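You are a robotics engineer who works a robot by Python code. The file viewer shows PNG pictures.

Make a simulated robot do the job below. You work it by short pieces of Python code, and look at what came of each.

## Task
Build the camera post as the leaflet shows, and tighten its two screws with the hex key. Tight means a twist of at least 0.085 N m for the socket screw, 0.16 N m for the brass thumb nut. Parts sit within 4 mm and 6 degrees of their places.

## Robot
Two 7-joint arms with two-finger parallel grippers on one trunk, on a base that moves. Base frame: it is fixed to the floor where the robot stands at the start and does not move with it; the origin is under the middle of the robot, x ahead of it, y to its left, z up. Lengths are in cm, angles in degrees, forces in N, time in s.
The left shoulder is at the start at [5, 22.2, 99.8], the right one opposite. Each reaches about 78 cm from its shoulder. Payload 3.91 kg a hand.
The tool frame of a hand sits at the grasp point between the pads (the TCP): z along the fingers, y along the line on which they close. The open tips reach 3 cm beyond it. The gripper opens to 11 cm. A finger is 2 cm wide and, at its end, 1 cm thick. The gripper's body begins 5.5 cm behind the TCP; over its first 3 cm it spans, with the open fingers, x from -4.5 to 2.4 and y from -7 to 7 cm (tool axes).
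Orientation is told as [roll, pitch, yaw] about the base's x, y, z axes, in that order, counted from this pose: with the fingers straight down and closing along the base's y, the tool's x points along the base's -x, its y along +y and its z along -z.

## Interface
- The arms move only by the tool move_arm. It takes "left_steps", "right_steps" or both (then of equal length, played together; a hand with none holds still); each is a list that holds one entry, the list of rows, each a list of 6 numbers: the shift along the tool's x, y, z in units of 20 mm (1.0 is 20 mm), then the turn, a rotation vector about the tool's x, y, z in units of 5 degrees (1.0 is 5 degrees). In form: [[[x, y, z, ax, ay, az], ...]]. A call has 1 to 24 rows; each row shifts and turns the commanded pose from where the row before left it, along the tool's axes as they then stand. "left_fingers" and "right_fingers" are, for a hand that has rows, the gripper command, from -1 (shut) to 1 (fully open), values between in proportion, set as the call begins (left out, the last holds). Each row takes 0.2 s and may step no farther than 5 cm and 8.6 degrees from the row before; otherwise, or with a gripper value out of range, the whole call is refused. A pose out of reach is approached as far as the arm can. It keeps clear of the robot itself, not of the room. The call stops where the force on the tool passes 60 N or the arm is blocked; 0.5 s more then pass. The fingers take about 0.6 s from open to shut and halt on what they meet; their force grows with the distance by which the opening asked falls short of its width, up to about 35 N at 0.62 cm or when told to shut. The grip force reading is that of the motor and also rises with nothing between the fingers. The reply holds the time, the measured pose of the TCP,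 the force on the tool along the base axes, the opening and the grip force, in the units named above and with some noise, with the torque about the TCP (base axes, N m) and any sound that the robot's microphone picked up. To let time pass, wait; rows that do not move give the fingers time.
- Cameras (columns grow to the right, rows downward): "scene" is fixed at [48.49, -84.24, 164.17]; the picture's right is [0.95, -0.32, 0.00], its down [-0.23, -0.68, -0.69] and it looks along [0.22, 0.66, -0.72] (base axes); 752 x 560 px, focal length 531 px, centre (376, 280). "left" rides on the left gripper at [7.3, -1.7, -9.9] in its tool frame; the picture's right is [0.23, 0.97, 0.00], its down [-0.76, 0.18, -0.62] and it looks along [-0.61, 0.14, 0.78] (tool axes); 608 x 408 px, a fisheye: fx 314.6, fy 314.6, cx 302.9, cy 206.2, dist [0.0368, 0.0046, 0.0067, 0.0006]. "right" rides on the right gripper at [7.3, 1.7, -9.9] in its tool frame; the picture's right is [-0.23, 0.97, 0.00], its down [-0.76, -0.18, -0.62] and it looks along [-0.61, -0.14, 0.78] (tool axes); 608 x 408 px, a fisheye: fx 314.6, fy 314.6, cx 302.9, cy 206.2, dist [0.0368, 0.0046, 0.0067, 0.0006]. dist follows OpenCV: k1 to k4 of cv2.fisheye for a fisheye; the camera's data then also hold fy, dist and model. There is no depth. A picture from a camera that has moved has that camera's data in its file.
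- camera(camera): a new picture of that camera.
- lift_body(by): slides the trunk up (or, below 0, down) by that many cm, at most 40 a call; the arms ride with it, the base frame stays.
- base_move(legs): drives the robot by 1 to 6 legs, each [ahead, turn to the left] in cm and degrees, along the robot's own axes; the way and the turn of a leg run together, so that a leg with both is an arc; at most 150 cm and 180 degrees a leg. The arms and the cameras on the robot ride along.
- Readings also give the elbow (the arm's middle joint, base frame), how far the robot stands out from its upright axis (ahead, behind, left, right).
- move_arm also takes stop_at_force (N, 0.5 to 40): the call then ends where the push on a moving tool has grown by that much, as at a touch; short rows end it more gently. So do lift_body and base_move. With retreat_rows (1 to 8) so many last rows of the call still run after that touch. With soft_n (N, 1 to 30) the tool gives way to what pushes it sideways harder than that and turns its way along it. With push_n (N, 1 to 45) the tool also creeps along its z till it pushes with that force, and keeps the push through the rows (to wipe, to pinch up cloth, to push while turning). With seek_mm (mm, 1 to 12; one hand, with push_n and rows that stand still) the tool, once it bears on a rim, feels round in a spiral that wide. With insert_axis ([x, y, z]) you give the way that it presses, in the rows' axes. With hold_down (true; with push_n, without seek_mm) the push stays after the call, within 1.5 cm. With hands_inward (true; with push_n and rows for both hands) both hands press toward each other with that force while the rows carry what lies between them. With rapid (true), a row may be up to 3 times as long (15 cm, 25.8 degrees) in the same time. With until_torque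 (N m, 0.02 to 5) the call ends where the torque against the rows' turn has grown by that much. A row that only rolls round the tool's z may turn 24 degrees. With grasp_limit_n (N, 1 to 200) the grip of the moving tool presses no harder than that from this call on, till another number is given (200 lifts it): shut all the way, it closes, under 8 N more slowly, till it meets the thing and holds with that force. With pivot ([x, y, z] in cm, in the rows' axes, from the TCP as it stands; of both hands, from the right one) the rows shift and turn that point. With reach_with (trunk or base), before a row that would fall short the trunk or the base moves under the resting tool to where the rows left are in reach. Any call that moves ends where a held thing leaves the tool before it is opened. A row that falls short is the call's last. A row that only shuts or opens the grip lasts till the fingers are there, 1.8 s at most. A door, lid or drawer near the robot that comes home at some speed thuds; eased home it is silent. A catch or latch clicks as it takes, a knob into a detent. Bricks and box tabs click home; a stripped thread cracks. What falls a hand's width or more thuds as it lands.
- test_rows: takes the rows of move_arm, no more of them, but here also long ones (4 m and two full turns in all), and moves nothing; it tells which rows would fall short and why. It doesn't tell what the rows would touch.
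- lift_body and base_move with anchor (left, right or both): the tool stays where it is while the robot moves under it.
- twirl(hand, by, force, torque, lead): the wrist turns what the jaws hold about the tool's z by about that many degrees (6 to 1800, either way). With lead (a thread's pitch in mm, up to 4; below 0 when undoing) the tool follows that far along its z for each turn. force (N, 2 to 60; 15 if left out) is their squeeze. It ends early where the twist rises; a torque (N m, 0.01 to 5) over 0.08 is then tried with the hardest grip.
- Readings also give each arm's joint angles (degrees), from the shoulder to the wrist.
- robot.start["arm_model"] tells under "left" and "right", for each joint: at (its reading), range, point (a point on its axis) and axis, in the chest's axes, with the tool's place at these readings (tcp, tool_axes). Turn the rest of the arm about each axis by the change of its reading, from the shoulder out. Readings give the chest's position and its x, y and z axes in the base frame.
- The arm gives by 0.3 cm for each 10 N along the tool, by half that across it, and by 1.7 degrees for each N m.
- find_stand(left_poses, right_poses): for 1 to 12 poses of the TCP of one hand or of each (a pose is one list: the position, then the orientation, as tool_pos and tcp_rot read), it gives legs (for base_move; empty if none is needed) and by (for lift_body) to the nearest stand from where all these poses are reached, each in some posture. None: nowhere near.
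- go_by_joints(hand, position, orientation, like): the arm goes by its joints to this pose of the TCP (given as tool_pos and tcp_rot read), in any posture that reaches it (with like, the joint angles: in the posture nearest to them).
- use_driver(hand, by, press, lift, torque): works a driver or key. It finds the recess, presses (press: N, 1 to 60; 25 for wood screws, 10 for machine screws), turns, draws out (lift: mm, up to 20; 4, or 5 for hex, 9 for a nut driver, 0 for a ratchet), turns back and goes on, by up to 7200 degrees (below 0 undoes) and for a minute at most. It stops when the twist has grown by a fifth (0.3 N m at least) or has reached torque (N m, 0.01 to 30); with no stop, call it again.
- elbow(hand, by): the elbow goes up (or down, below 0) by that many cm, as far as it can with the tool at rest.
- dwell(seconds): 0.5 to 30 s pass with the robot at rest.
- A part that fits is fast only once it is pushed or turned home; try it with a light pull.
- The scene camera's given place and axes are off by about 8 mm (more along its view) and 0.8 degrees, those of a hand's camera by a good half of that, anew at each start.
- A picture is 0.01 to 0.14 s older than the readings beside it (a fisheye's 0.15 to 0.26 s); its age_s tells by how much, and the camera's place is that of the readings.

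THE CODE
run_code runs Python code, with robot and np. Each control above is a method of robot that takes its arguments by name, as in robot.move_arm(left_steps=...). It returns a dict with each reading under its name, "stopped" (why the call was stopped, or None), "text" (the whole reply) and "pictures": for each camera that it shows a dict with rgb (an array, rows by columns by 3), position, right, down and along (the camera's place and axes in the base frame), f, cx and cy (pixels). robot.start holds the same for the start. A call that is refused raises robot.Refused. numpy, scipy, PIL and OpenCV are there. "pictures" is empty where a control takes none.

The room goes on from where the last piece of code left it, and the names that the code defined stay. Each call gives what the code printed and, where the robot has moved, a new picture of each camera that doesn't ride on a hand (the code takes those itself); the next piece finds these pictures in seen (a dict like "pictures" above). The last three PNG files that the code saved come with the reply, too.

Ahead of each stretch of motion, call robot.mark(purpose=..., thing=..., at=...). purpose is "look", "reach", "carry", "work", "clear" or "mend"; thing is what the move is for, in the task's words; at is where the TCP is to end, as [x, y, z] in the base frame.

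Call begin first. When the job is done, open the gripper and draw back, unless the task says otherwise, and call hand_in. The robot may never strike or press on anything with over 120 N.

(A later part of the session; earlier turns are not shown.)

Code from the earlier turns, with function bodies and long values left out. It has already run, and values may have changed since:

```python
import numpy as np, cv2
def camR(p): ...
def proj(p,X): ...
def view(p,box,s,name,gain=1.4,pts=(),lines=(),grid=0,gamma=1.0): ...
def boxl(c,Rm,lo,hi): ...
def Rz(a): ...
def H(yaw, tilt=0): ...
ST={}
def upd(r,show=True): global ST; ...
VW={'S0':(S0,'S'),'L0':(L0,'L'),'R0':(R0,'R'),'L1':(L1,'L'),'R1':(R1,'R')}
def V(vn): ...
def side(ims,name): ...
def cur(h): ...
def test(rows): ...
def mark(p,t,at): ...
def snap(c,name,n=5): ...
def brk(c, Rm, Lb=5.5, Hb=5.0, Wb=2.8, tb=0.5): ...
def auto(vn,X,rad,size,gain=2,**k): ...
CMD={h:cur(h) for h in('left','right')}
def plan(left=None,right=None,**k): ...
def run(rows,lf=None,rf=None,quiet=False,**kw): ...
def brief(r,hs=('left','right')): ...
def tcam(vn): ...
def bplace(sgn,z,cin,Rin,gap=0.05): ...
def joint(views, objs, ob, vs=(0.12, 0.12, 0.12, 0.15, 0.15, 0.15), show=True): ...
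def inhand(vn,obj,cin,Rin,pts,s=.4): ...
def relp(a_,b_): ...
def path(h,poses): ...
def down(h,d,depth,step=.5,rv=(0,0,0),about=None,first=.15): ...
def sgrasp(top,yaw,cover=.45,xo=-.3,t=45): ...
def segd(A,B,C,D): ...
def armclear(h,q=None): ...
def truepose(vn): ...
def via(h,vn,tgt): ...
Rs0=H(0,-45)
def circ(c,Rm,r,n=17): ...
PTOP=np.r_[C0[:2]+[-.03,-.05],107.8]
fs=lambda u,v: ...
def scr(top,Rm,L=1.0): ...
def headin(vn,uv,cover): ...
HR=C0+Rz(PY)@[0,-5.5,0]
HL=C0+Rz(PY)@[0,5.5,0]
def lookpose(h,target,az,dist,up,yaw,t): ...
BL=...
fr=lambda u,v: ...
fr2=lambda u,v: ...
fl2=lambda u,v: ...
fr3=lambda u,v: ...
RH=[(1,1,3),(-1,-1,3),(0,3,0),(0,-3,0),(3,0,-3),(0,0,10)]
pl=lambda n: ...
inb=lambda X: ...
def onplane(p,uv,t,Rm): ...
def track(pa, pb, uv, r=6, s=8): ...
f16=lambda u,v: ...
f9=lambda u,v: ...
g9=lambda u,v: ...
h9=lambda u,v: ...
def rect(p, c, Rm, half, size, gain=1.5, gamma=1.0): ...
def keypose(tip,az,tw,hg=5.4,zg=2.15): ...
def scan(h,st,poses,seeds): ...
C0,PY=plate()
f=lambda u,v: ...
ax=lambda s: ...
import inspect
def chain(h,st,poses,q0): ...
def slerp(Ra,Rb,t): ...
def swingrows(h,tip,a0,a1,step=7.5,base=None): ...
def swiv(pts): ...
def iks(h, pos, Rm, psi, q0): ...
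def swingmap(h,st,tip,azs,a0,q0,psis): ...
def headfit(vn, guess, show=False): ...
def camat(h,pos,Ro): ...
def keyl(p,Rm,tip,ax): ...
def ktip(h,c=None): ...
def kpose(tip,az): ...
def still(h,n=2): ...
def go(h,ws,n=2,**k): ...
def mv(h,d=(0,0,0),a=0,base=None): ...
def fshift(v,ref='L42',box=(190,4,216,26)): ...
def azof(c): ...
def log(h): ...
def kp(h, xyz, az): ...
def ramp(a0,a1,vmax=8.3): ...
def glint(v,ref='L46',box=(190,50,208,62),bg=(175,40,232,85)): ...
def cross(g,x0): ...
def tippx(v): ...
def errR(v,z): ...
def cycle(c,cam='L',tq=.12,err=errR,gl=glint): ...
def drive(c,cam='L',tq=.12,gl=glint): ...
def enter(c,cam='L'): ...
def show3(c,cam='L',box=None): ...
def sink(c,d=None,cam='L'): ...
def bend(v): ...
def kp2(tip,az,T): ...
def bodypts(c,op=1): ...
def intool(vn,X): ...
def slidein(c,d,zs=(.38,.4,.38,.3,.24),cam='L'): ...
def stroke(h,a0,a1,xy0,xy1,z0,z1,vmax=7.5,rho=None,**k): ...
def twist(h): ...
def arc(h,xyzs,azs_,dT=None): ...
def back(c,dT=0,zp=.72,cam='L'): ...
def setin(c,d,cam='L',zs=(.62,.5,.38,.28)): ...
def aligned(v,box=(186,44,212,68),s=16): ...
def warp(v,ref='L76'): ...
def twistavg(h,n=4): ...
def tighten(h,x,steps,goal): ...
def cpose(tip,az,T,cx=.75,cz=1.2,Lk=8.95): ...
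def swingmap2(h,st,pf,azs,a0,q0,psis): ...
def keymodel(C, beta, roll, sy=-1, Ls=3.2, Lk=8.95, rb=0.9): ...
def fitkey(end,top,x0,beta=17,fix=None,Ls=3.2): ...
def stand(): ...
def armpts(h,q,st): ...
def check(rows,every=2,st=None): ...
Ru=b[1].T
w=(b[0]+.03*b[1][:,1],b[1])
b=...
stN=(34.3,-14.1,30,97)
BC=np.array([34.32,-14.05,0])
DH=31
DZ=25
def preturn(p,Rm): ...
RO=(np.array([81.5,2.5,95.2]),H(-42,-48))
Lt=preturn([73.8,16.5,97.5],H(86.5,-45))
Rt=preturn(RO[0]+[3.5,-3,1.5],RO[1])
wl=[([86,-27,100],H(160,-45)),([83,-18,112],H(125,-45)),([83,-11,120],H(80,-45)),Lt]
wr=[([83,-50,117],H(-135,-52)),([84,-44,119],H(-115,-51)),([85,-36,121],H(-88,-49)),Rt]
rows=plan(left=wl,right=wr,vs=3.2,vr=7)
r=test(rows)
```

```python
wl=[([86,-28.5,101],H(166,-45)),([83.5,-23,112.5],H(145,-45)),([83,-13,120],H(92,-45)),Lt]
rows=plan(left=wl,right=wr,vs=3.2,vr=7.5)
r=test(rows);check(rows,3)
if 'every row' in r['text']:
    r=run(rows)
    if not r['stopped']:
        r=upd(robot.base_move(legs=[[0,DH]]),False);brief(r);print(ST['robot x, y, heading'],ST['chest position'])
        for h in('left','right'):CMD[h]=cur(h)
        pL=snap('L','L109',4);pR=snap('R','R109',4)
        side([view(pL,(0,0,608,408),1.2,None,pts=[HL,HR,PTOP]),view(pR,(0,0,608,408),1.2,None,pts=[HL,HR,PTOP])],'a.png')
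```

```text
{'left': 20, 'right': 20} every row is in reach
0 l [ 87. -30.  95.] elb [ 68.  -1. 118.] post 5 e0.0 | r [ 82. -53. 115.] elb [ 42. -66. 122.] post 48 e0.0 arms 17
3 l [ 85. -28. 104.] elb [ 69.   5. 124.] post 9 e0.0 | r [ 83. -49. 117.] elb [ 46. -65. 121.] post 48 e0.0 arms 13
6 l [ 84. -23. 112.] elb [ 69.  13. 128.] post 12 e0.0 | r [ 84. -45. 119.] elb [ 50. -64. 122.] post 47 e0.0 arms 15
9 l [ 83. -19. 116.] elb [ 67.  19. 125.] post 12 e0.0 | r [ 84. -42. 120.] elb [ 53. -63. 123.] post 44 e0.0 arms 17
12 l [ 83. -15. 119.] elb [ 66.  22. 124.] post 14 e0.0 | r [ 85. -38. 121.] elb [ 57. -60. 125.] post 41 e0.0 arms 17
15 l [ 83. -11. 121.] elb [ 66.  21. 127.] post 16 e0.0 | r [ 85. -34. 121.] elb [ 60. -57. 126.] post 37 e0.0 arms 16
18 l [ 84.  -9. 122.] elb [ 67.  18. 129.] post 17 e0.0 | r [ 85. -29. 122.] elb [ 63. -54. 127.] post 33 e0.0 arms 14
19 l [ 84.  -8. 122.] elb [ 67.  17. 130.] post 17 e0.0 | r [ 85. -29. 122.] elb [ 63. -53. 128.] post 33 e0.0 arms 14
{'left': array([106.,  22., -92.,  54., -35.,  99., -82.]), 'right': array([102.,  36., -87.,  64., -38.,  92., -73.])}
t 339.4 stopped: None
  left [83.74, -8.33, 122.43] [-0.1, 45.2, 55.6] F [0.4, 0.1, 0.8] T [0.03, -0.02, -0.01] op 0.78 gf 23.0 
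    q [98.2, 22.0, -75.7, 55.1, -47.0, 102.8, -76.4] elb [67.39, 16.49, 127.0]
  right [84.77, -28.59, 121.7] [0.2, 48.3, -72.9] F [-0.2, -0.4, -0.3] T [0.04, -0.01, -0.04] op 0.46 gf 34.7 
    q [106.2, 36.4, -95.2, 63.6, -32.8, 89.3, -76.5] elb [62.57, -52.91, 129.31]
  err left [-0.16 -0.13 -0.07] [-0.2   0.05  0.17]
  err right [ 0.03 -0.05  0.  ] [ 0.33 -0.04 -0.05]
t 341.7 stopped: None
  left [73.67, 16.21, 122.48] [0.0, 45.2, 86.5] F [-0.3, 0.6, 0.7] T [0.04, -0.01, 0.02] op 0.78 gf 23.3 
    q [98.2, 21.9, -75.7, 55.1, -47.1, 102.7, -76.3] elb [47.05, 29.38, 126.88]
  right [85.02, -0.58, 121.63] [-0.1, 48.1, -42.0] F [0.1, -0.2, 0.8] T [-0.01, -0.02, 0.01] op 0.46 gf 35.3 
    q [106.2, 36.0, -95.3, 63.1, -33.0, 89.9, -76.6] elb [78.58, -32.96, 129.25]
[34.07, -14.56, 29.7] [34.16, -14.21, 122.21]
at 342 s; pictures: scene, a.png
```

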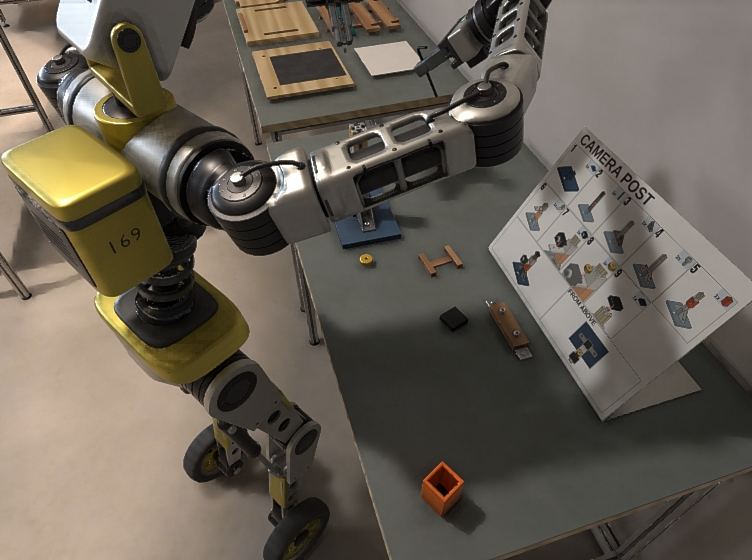

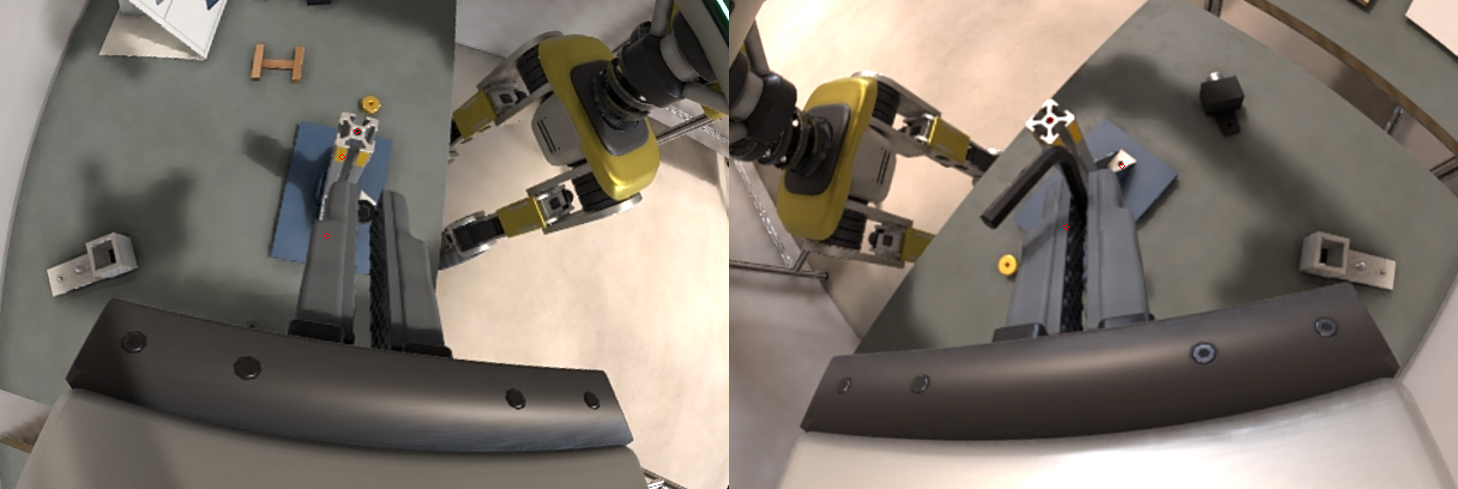

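```python
r=upd(robot.lift_body(by=-25),False);brief(r);print(ST['chest position'])
for h in('left','right'):CMD[h]=cur(h)
pL=snap('L','L110',5);pR=snap('R','R110',5)
view(pL,(200,20,420,240),4.5,'a.png',grid=20,lines=brk(*BL))
view(pR,(200,0,420,200),5,'b.png',grid=20,lines=brk(*BL))
print(BL,Rs0,RH)
```

```text
t 345.6 stopped: None
  left [73.58, 16.21, 97.47] [0.0, 45.2, 86.5] F [0.4, -0.1, -0.3] T [-0.03, -0.02, -0.01] op 0.78 gf 23.1 
    q [97.9, 21.9, -75.4, 55.3, -47.4, 102.6, -76.3] elb [47.18, 29.73, 101.63]
  right [84.96, -0.51, 96.69] [-0.1, 48.0, -41.9] F [-0.4, -0.5, 0.4] T [0.01, -0.01, 0.02] op 0.46 gf 35.4 
    q [105.8, 36.0, -94.7, 63.3, -33.4, 89.8, -76.5] elb [78.5, -32.81, 104.23]
[34.17, -14.26, 97.43]
(array([73.13,  6.86, 86.53]), array([[ 0.06, -1.  ,  0.  ],
       [ 1.  ,  0.06,  0.  ],
       [ 0.  ,  0.  ,  1.  ]])) [[-0.71  0.   -0.71]
 [ 0.    1.    0.  ]
 [ 0.71  0.   -0.71]] [(1, 1, 3), (-1, -1, 3), (0, 3, 0), (0, -3, 0), (3, 0, -3), (0, 0, 10)]
at 346 s; pictures: scene, a.png, b.png
```

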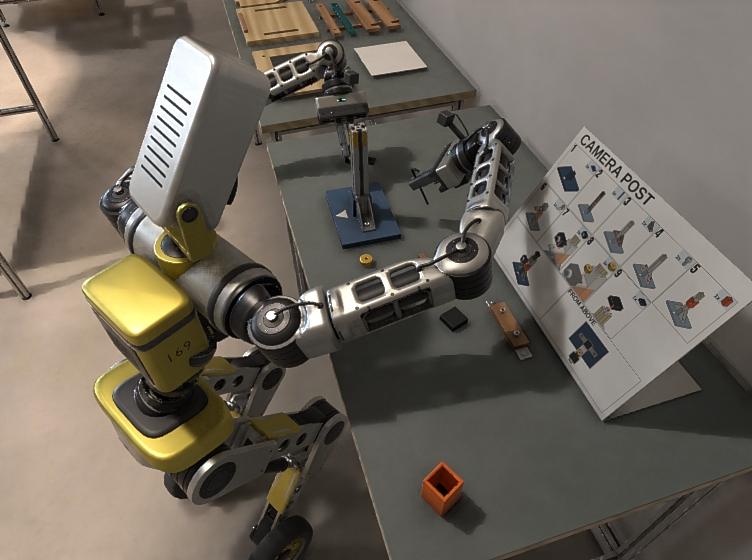

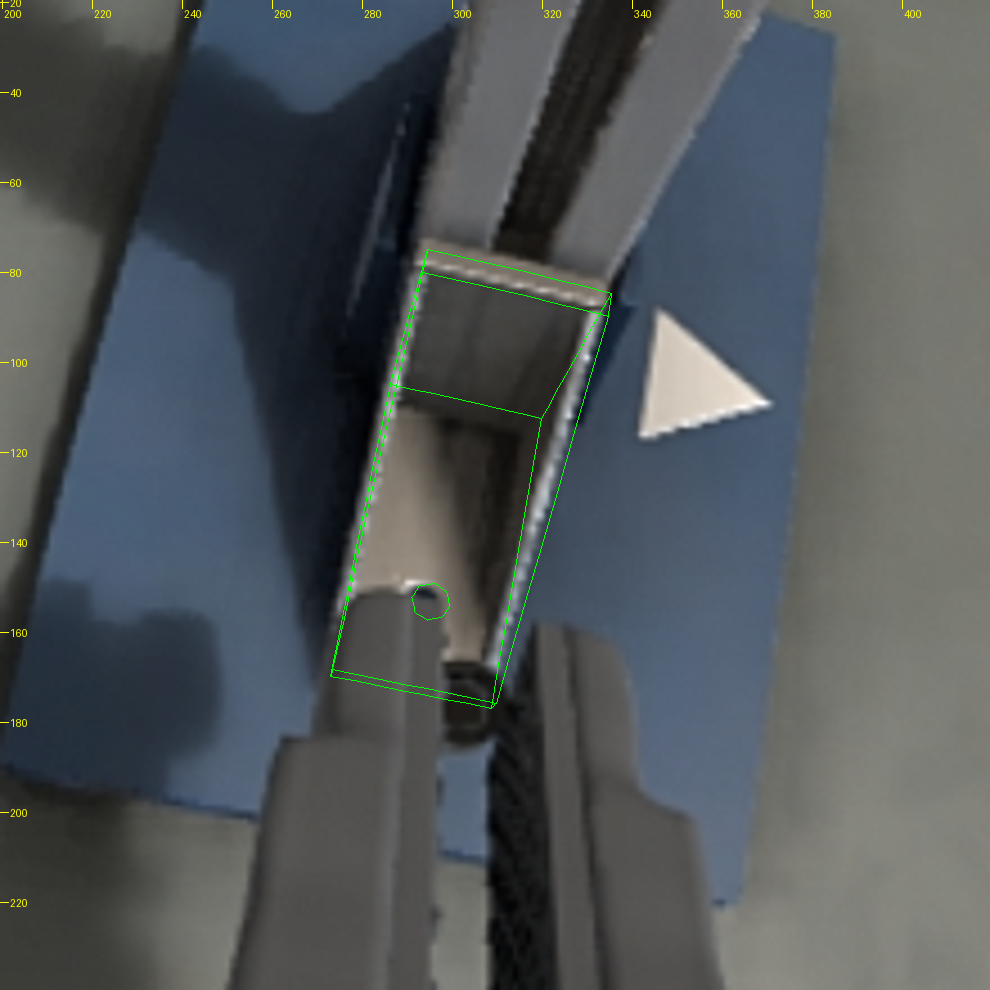

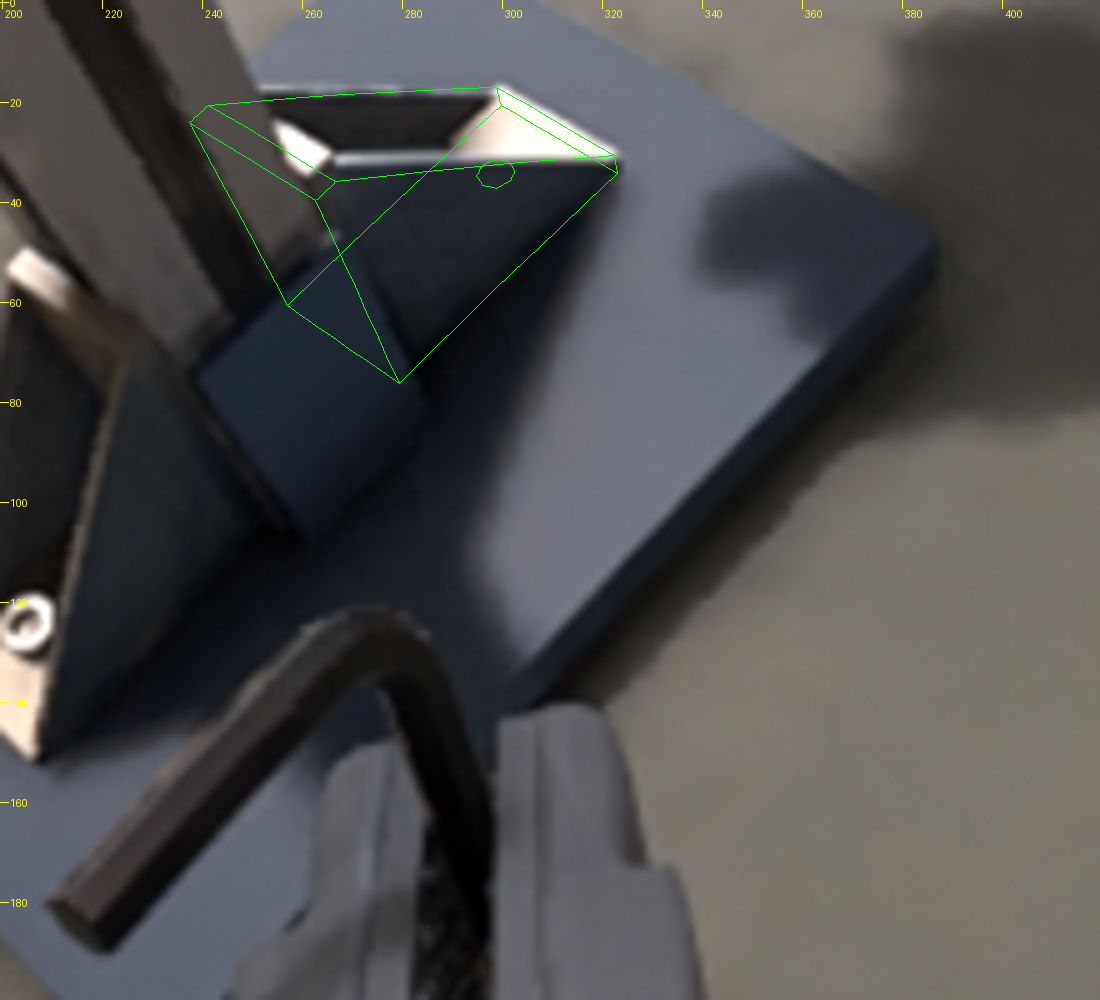

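```python
RO=(np.array([81.8,6,95.6]),H(-38,-47));pp=camat('right',*RO);print(pp['position'],proj(pp,HL+[0,0,1.2]),proj(pp,HR+[0,0,1.1]))
Rp=H(PY+90,-45);ST_=np.array([-1.1,0,3.6]);HLt=BL[0]+BL[1]@[3.95,0,.5]
Lp=HLt+[0,0,3.0]-Rp@ST_
rows=plan(left=[(Lp+[0,.8,1.5],Rp),(Lp,Rp)],right=[RO],vs=1.6,vr=5)
r=test(rows)
if 'every row' in r['text']:
    mark('carry','second socket screw',Lp-[0,0,3.2]);r=run(rows)
    pL=snap('L','L111',6);pR=snap('R','R111',6)
    p_,R_=cur('left');top=p_+R_@[.03,0,2.47]
    view(pL,(240,60,370,220),6.5,'a.png',grid=10,lines=brk(*BL,Hb=5.5))
    auto(pR,HLt+[0,0,2.5],4.2,1000,gain=1.6,lines=brk(*BL,Hb=5.5)+scr(top,np.eye(3)),grid=10,say=True).save('b.png')
```

```text
[ 84.74   6.14 107.7 ] [278.1   91.19] [172.98 197.35]
{'left': 6, 'right': 6} every row is in reach
t 347.3 stopped: None
  left [73.47, 12.53, 93.3] [0.1, 45.0, 86.7] F [0.0, -0.4, -0.7] T [-0.01, -0.02, -0.01] op 0.78 gf 23.2 
    q [93.1, 23.5, -76.1, 66.2, -49.1, 94.0, -72.9] elb [46.48, 30.15, 99.13]
  right [81.86, 5.92, 95.52] [0.2, 47.0, -38.2] F [-0.6, 0.1, -1.0] T [0.0, -0.04, 0.02] op 0.46 gf 34.9 
    q [103.8, 25.7, -93.6, 59.4, -34.8, 87.0, -75.7] elb [77.94, -27.41, 103.85]
  err left [-0.01 -0.04 -0.05] [0.   0.07 0.22]
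  err right [ 0.06 -0.08 -0.08] [ 0.11 -0.08 -0.35]
 (208, 14) 8.065
at 347 s; pictures: scene, a.png, b.png
```

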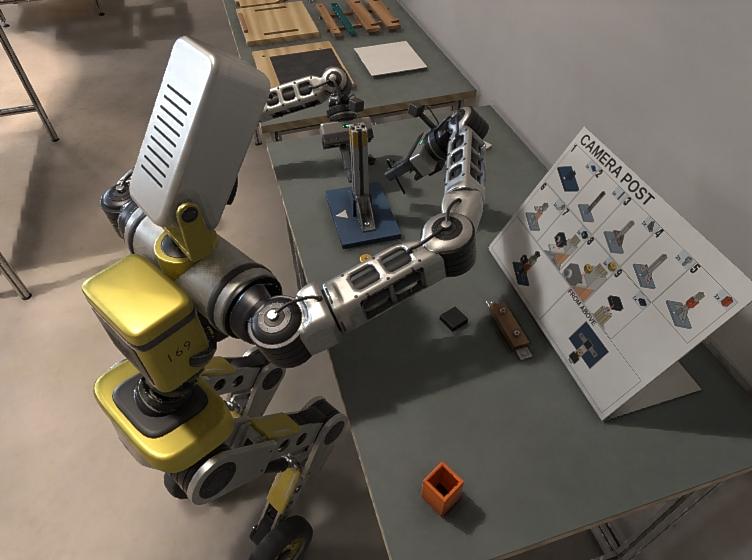

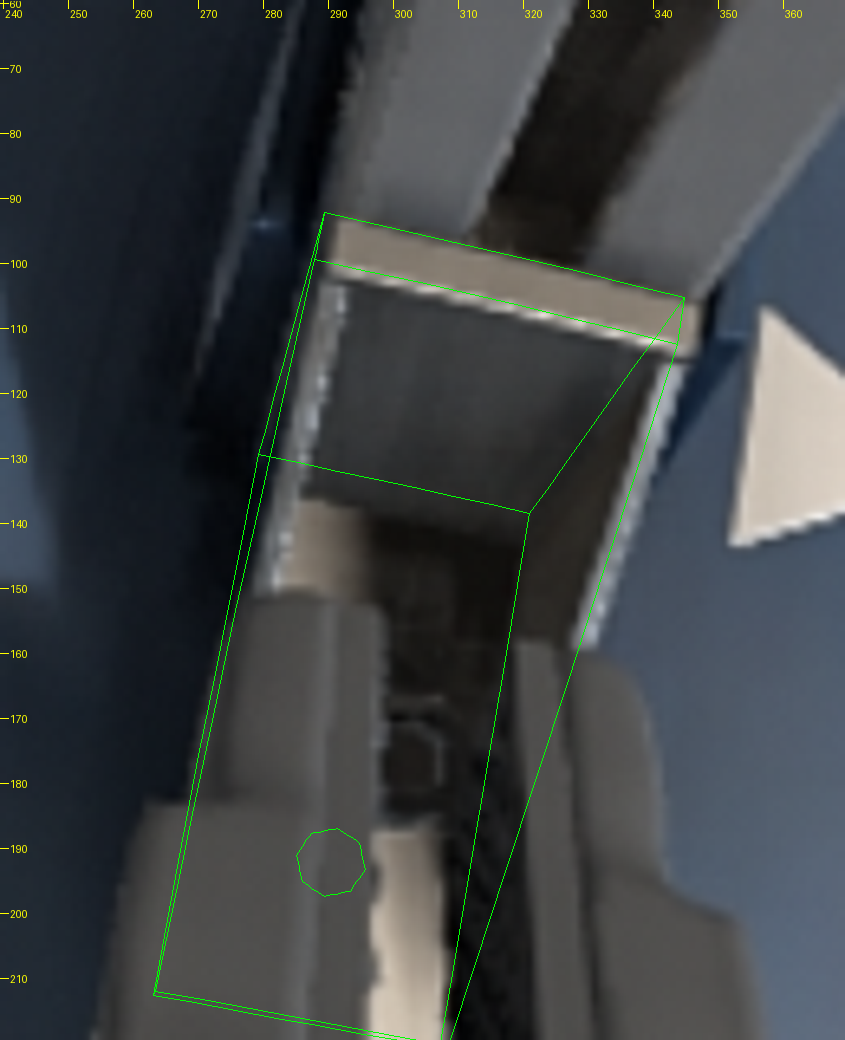

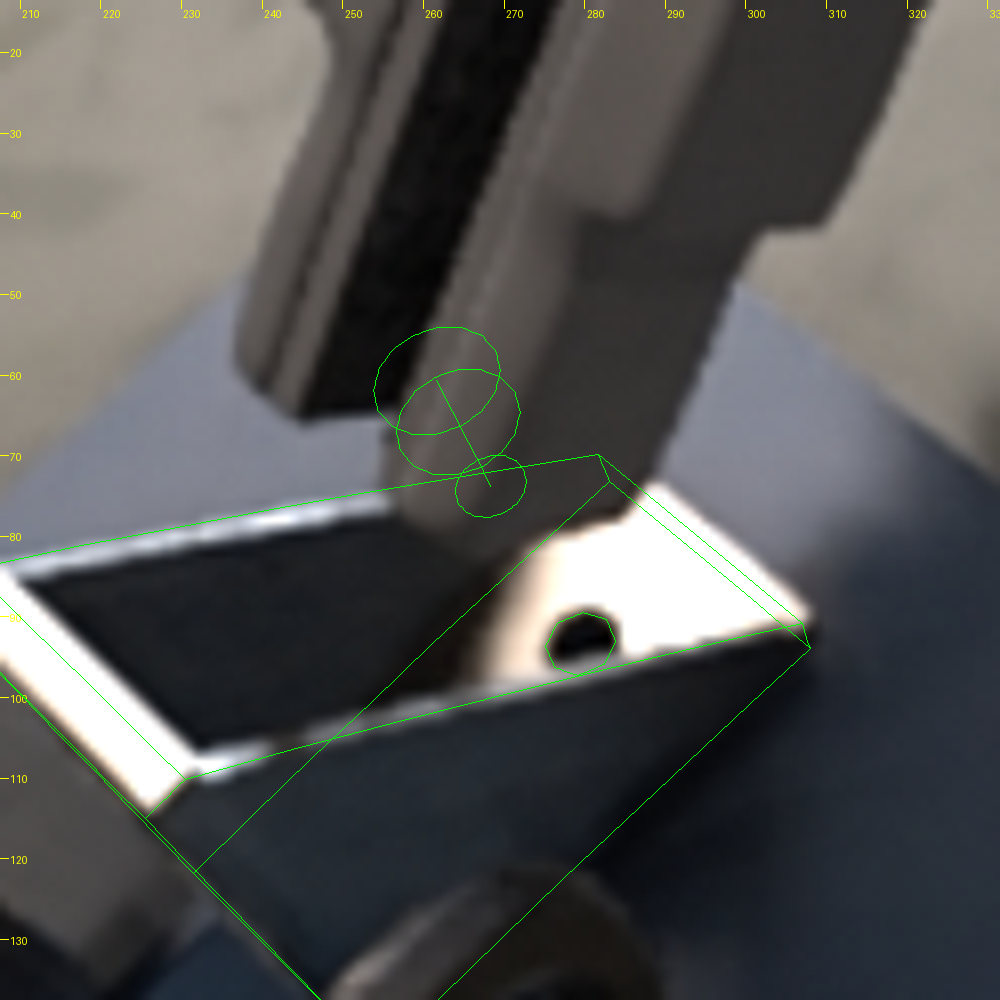

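```python
TB=lambda *v:BL[0]+BL[1]@np.array(v,float)
def bedges(p,full=True):
    E=[(p,TB(0,-1.2,5.5),TB(0,1.2,5.5)),(p,TB(.42,-1.0,5.5),TB(.42,1.0,5.5))]
    for s in(-1,1):E.append((p,TB(.6,s*1.4,5.3),TB(2.2 if not full else 3.6,s*1.4,3.73 if not full else 2.36)))
    E.append((p,TB(.4,-1.0,.5),TB(.4,-.2,.5)))
    return E
side([view(V('L110'),(270,65,345,175),9,None,grid=10,gain=1.5),view(V('L111'),(275,85,355,195),9,None,grid=10,gain=2.2)],'a.png')
```

```text
at 347 s; pictures: a.png
```

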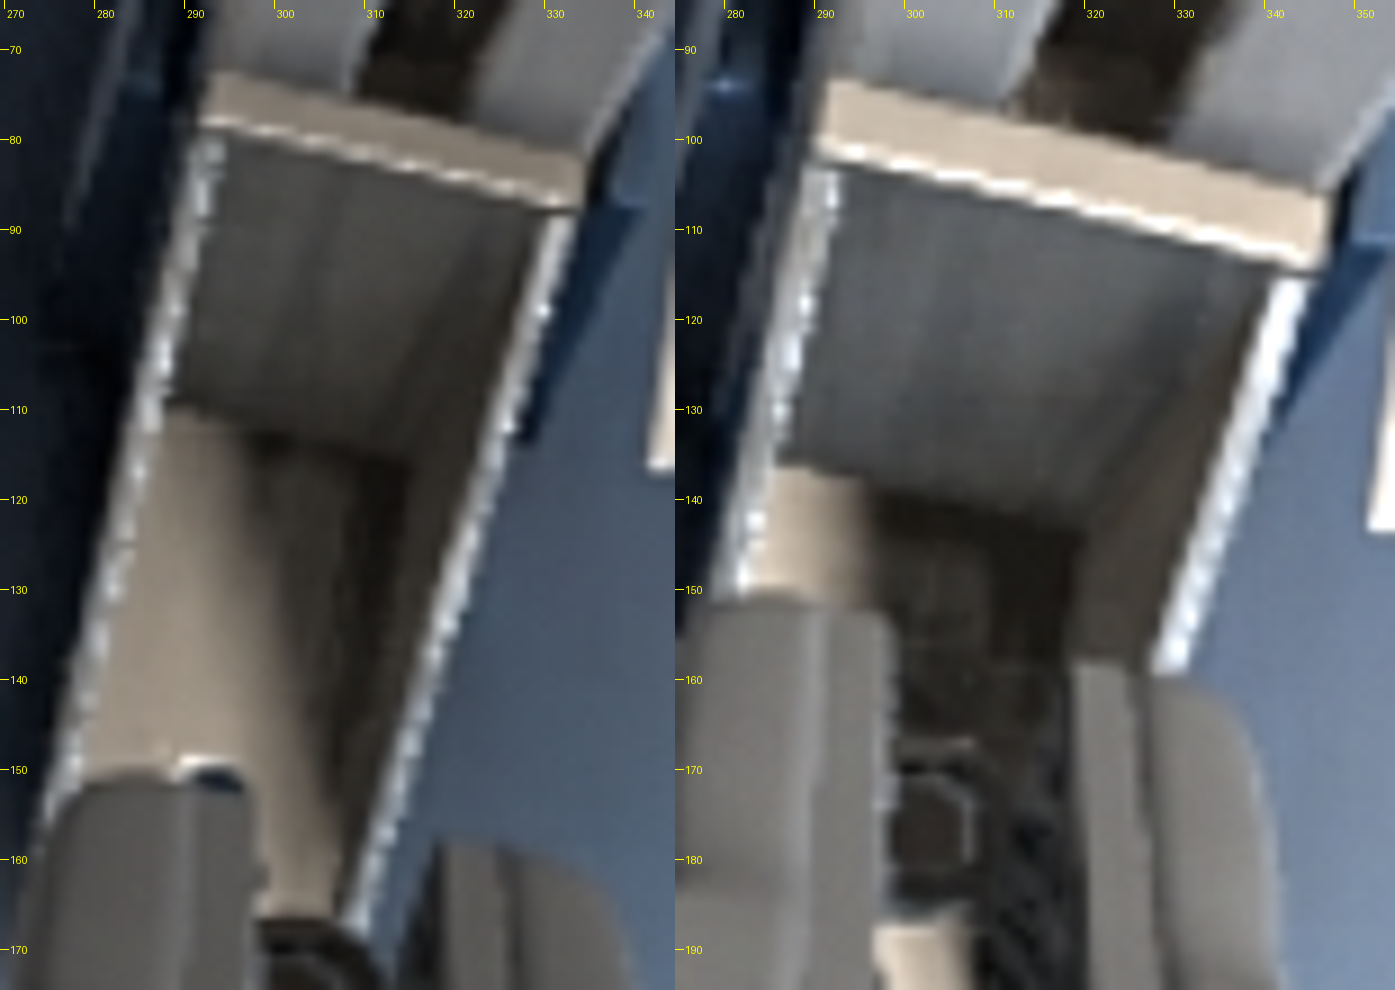

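```python
RO2=(np.array([80.3,-0.6,95.6]),H(-48,-55));pp=camat('right',*RO2);d=pp['position']-HLt
print(pp['position'],np.degrees(np.arctan2(d[1],d[0])),np.degrees(np.arcsin(d[2]/np.linalg.norm(d))),proj(pp,HLt),proj(pp,HLt+[0,0,4.5]),'key tip',ktip('right',RO2),'fingers',RO2[0]+2.8*RO2[1][:,2])
rows=plan(right=[RO2],vs=2,vr=5);r=test(rows)
if 'every row' in r['text']:
    mark('look','second socket screw over its hole',RO2[0]);r=run(rows)
    pR=snap('R','R112',8)
    p_,R_=cur('left');top=p_+R_@[-.05,0,2.5]
    side([auto(pR,HLt+[0,0,2.5],3,750,gain=2.2,gamma=.7,lines=l,grid=10,say=True) for l in([],brk(*BL,Hb=5.5)+scr(top,np.eye(3)))],'b.png')
```

```text
[ 84.33  -2.21 107.27] -49.88134050540996 49.95964041145808 [328.29  72.42] [320.73  32.51] key tip [80.73 -1.07 89.44] fingers [78.77  1.1  93.99]
{'right': 5} every row is in reach
t 348.7 stopped: None
  right [80.49, -0.54, 95.45] [0.3, 55.0, -47.8] F [-0.3, 0.2, 0.3] T [0.03, 0.0, 0.02] op 0.46 gf 35.2 
    q [103.4, 46.2, -93.2, 84.0, -31.4, 73.5, -68.5] elb [78.3, -37.71, 102.56]
  err right [ 0.19  0.06 -0.15] [ 0.12 -0.13 -0.05]
 (282, 10) 9.375
 (282, 10) 9.375
at 349 s; pictures: scene, b.png
```

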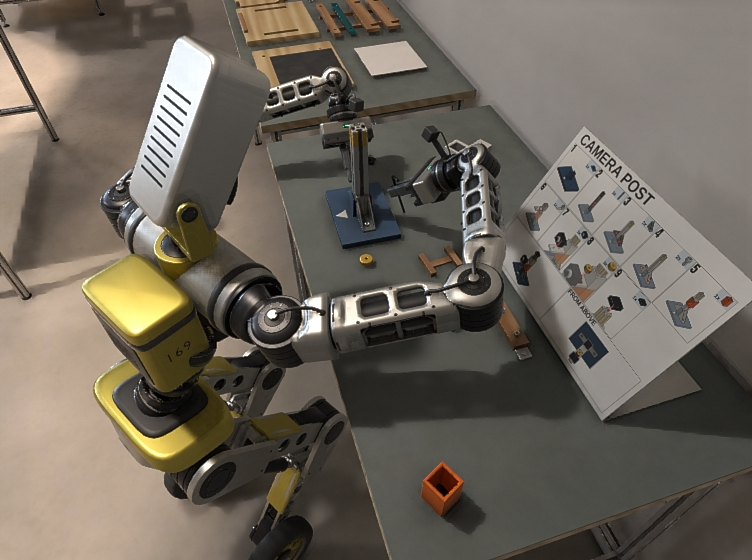

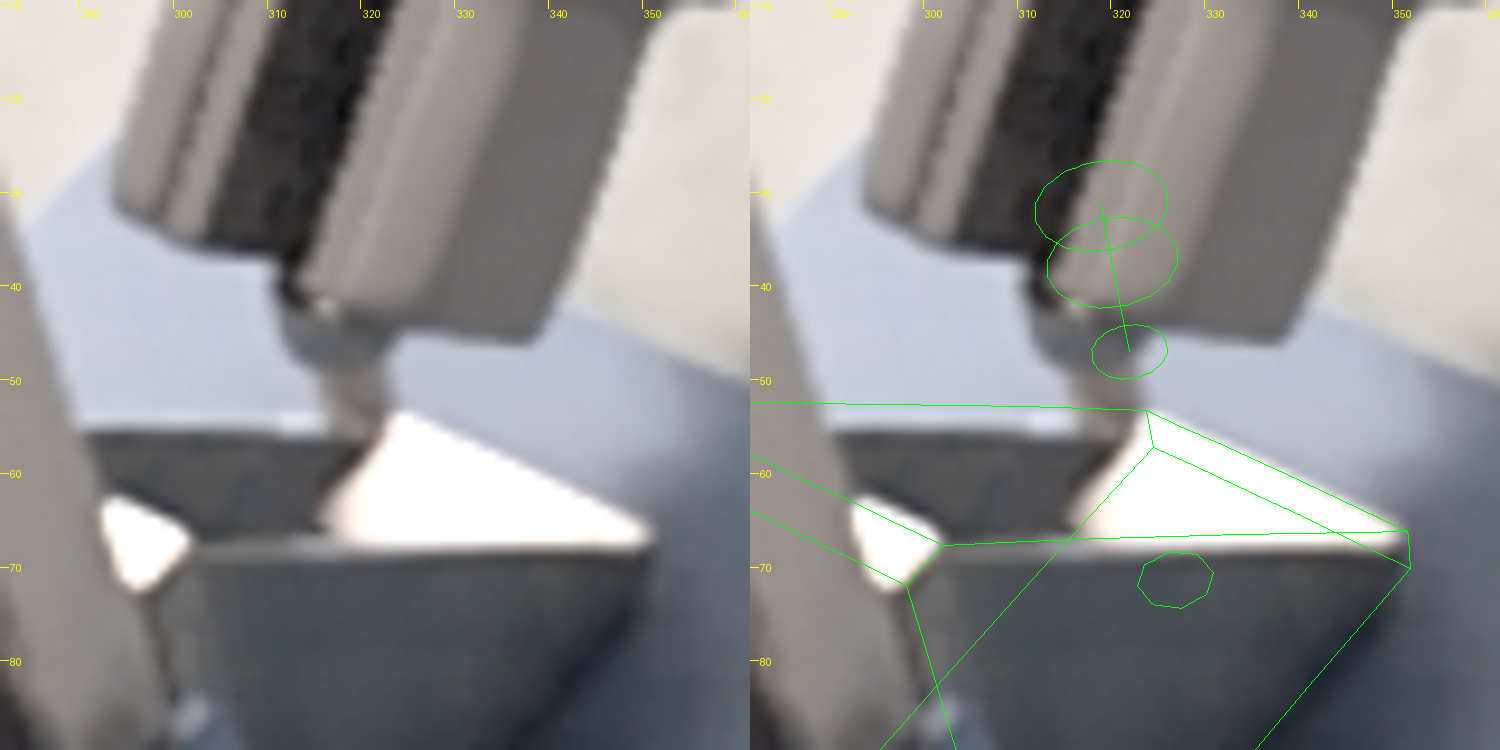

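```python
p_,R_=cur('left')
fl=boxl(p_,R_,(-1,-1.39,0),(1,-.39,2.8))+boxl(p_,R_,(-1,.39,0),(1,1.39,2.8))
a=view(V('R112'),(288,20,348,75),13,None,gain=2.2,gamma=.7,lines=fl,grid=5)
b=view(V('R112'),(304,30,334,62),22,None,gain=2.6,gamma=.8,grid=5)
side([a,b],'b.png')
pL=snap('L','L112',8)
side([view(V(v),(288,158,322,196),12,None,gain=g,gamma=.7,grid=5) for v,g in(('L108',2.2),('L109',2.2),('L110',2.2),('L112',3))],'a.png')
```

```text
at 349 s; pictures: b.png, a.png
```

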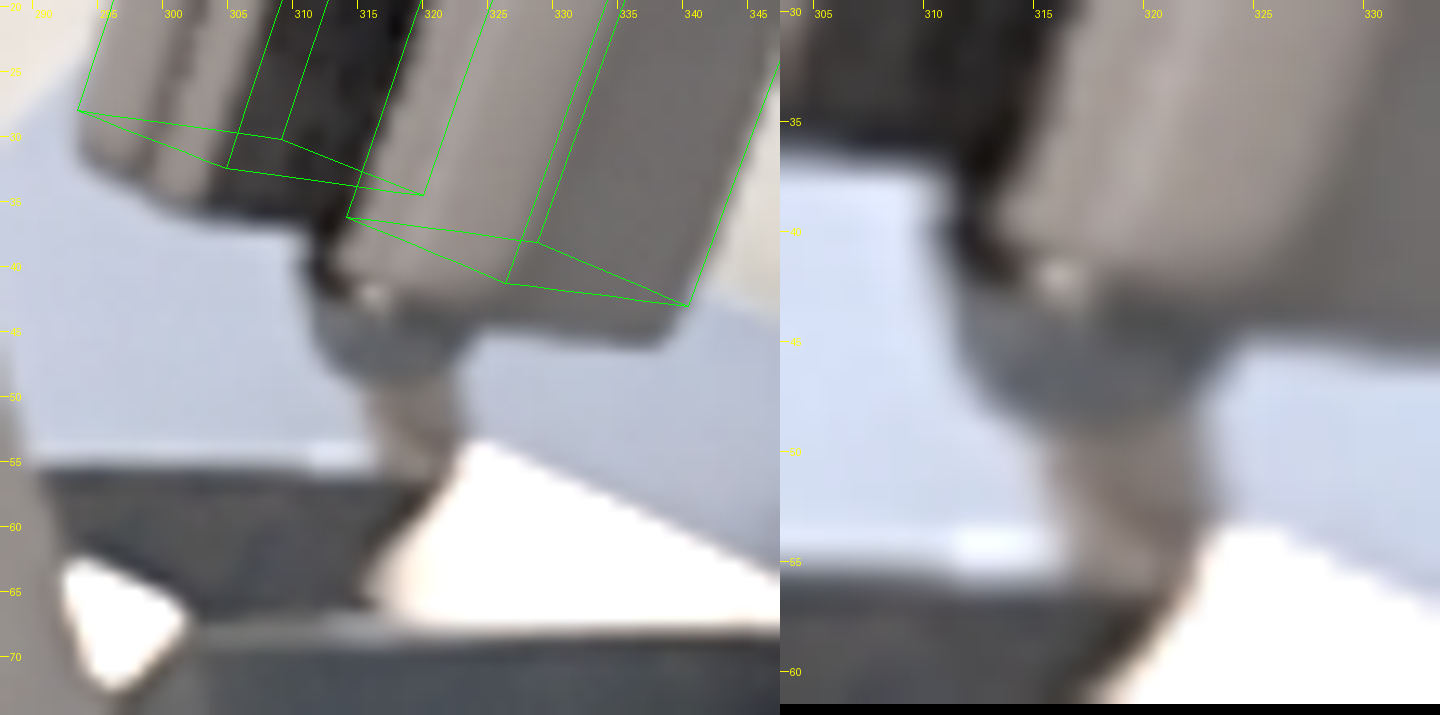

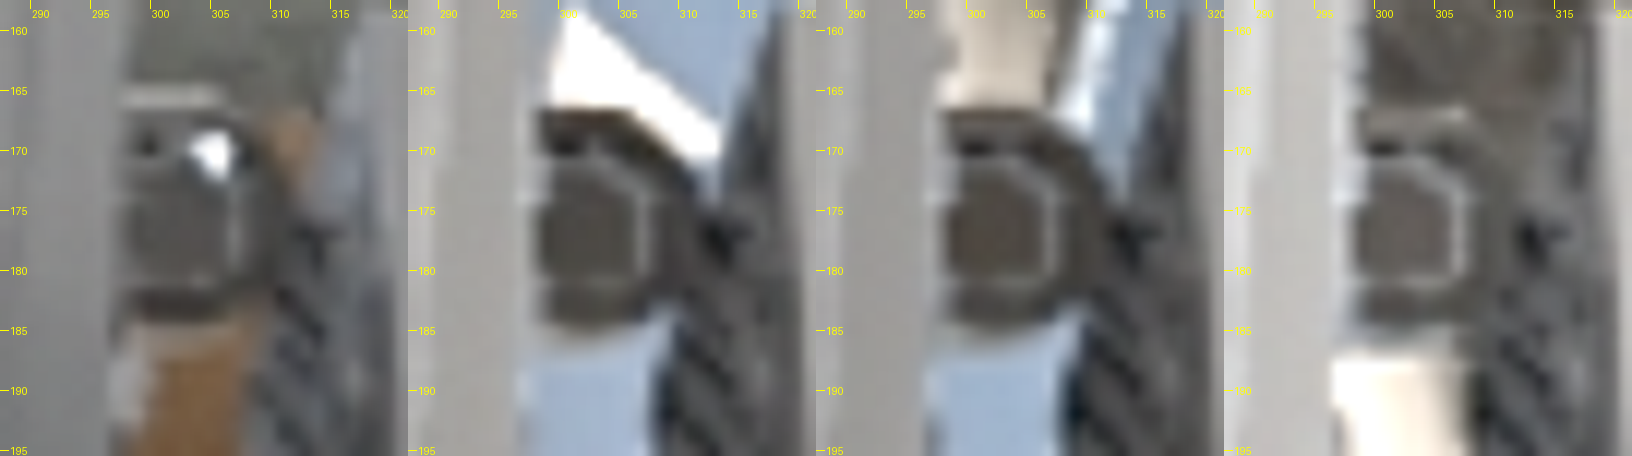

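```python
cb=[(0,-1.4,5.5),(0,1.4,5.5),(.42,-1.4,5.5),(.42,1.4,5.5),(.42,1.15,.5)]
ob=[('L112','b',X,uv,.5) for X,uv in zip(cb,[(291.5,93.4),(347.2,106.4),(290.3,101.7),(346.4,114.5),(320.1,144.5)])]
ob+=[('L110','b',X,uv,.5) for X,uv in zip(cb,[(292.6,72.3),(334.6,82.3),(291.7,78.2),(333.9,87.8),(315.1,115.6)])]
ob+=[('R112','b',X,uv,.6) for X,uv in[((.42,-1.4,5.5),(301.8,67.4)),((0,-1.4,5.5),(296.5,72.7)),((5.5,-1.4,.5),(351.2,66.8)),((5.5,1.4,.5),(323.8,53.2))]]
ob+=[('R111','b',X,uv,.7) for X,uv in[((5.5,-1.4,.5),(307.8,89.8)),((0,-1.4,5.5),(226,114.5))]]
ob+=[('R111','h',(0,0,0),(279.6,93.2),.4),('L110','h',(0,0,0),(293.3,153.4),.5)]
ob+=[('L112','s',(0,0,0),(302,175.9),.4),('R112','s',(0,0,0),(317.3,39),.6),('R112','s',(0,0,-.6),(318.1,44.5),.5),('R112','s',(0,0,-1.6),(319.6,53.8),.5)]
p_,R_=cur('left')
objs={'b':(BL[0],BL[1],[.02,.02,.02,.2,.2,.5]),'h':(TB(4,0,.5),np.eye(3),[.1,.1,.02,.01,.01,.01]),'s':(p_+R_@[-.2,0,2.7],np.eye(3),[.5,.5,.5,1,3,.01])}
objs['s']=(objs['s'][0],np.eye(3),[.5,.5,.5,3,1,.01])
cs,os_=joint(['L110','L112','R111','R112'],objs,ob)
loc=lambda X:os_['b'][1].T@(X-os_['b'][0])
tipS=os_['s'][0]-1.6*os_['s'][1][:,2]
print('hole',loc(os_['h'][0]).round(3),'head',loc(os_['s'][0]).round(3),'tip',loc(tipS).round(3))
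t=tcam('L112');toT=lambda X:t['position']+camR(t)@(camR(cs['L112']).T@(X-cs['L112']['position']))
print('in tool: head',toT(os_['s'][0]),'tip',toT(tipS))
HEADT,TIPT=toT(os_['s'][0]),toT(tipS)
view(cs['L112'],(275,85,355,195),9,'a.png',gain=2.2,lines=brk(*os_['b'],Hb=5.5)+scr(*os_['s']))
```

```text
L110 [ 0.15 -0.07 -0.03  0.05  0.05  0.05]
L112 [-0.09 -0.11  0.14  0.12 -0.07 -0.02]
R111 [-0.04  0.03  0.02 -0.03 -0.03 -0.  ]
R112 [ 0.07 -0.02  0.    0.01  0.01  0.  ]
b [ 0.    0.01  0.    0.16  0.05 -0.19]
h [-0.   -0.06  0.    0.    0.    0.  ]
s [ 0.08 -0.26 -0.16 -1.13  0.73 -0.  ]
res [('L112', 'b', [-0.5, -2.4])] rms 0.64
sd rel [0.03 0.03 0.03]
hole [3.93 0.01 0.49] head [ 3.68 -0.07  4.58] tip [ 3.64 -0.06  2.98]
in tool: head [-0.14 -0.01  2.78] tip [-1.25  0.01  3.93]
at 349 s; pictures: a.png
```

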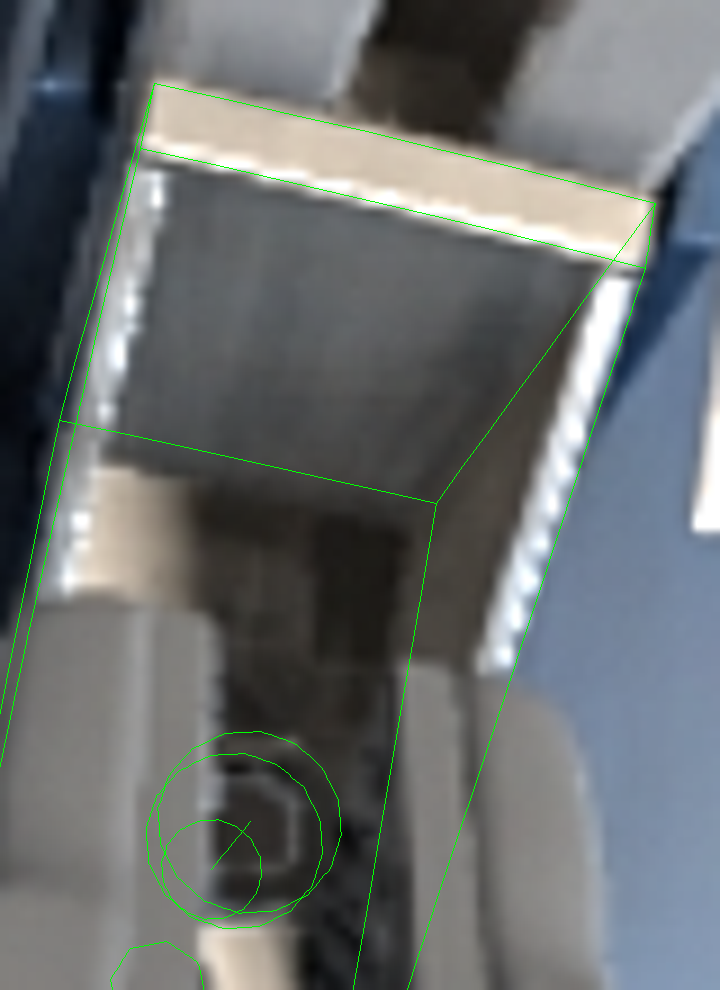

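```python
HOLE=np.array([3.94,0.005,.5])
d=BL[1]@(HOLE+[0,0,.5]-loc(tipS));print(d)
b=CMD['left'];mark('carry','second socket screw',b[0]+d-[0,0,.6])
r=go('left',[(b[0]+d*[.6,.6,.2],b[1]),(b[0]+d*[1,1,.5],b[1]),(b[0]+d*[1,1,.8],b[1]),(b[0]+d,b[1])],n=2)
pL=snap('L','L113',8);pR=snap('R','R113',8)
p_,R_=cur('left')
view(pL,(275,85,365,200),8,'a.png',gain=2.2,grid=10)
view(pR,(288,35,358,85),14,'b.png',gain=2.2,gamma=.7,grid=5)
```

```text
[-0.04  0.3  -1.98]
t 350.0 None tip [73.66 14.68 85.18] cmd [73.54 14.56 85.42] F [-0.16, 0.17, -0.29] T [-0.01, 0.04, -0.01] op 0.78 elb [46.72, 30.48, 98.58] q [90.9, 24.2, -76.6, 66.9, -50.3, 92.9, -74.5]
at 350 s; pictures: scene, a.png, b.png
```

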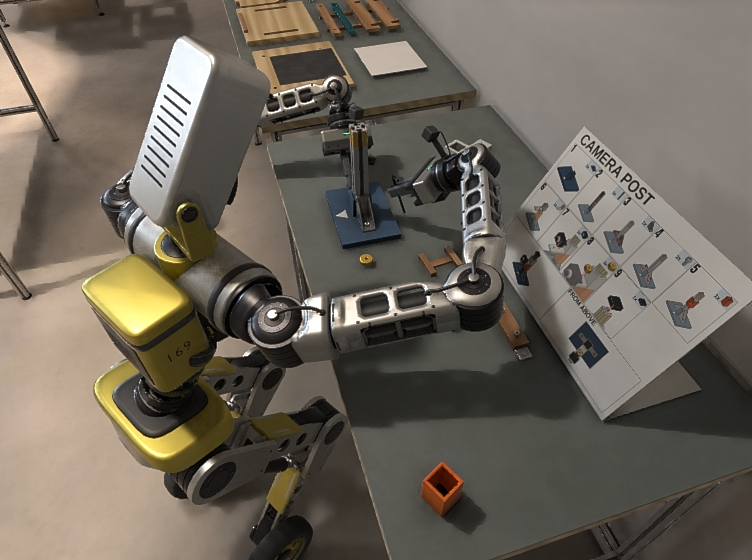

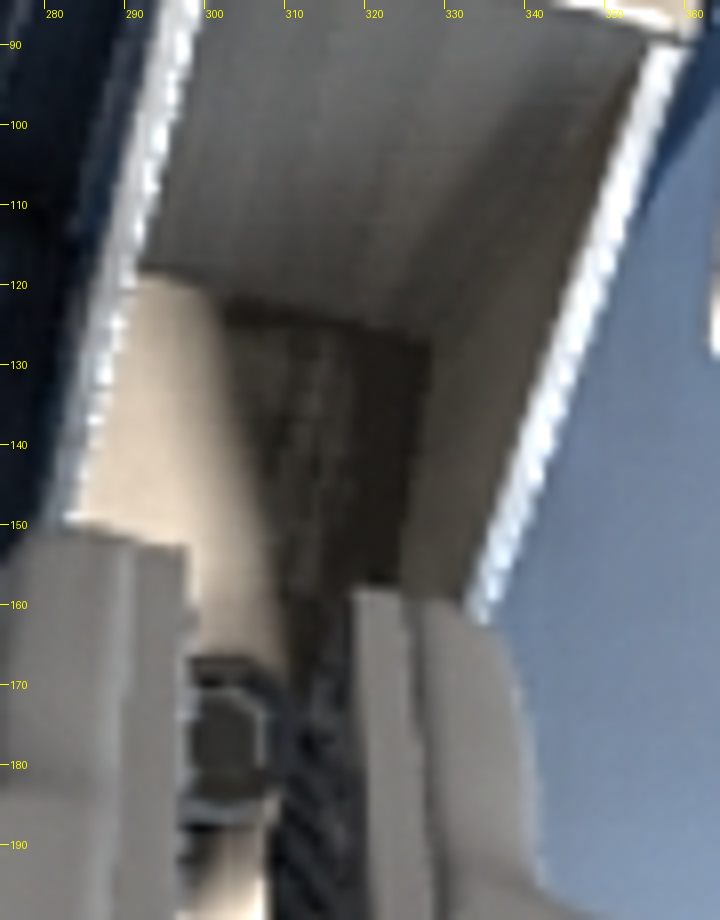

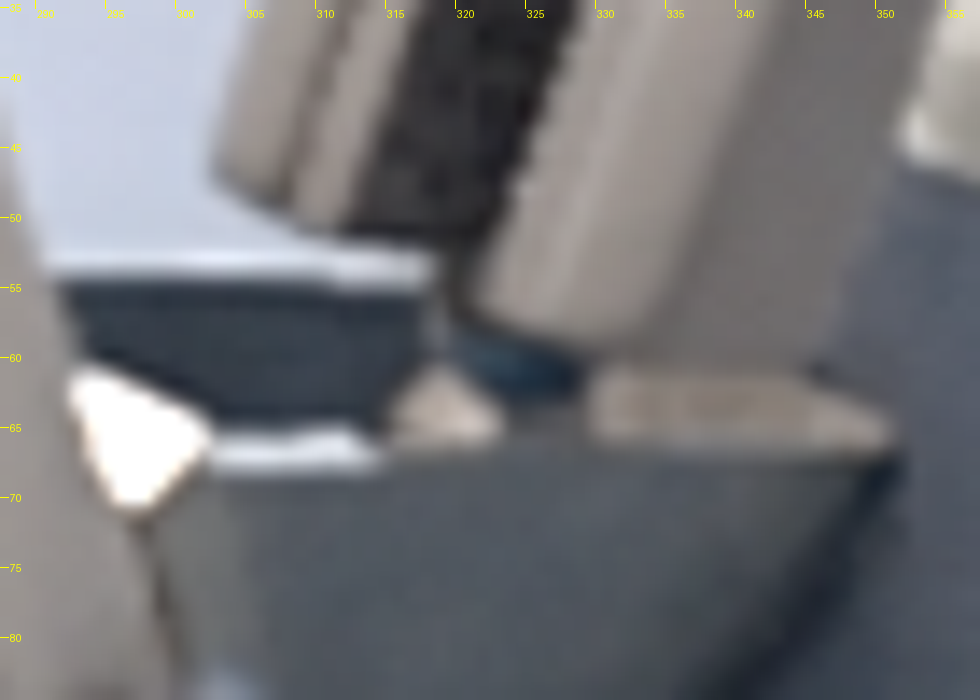

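```python
view(V('L113'),(285,55,375,135),11,'a.png',gain=1.8,grid=5)
```

```text
at 350 s; pictures: a.png
```

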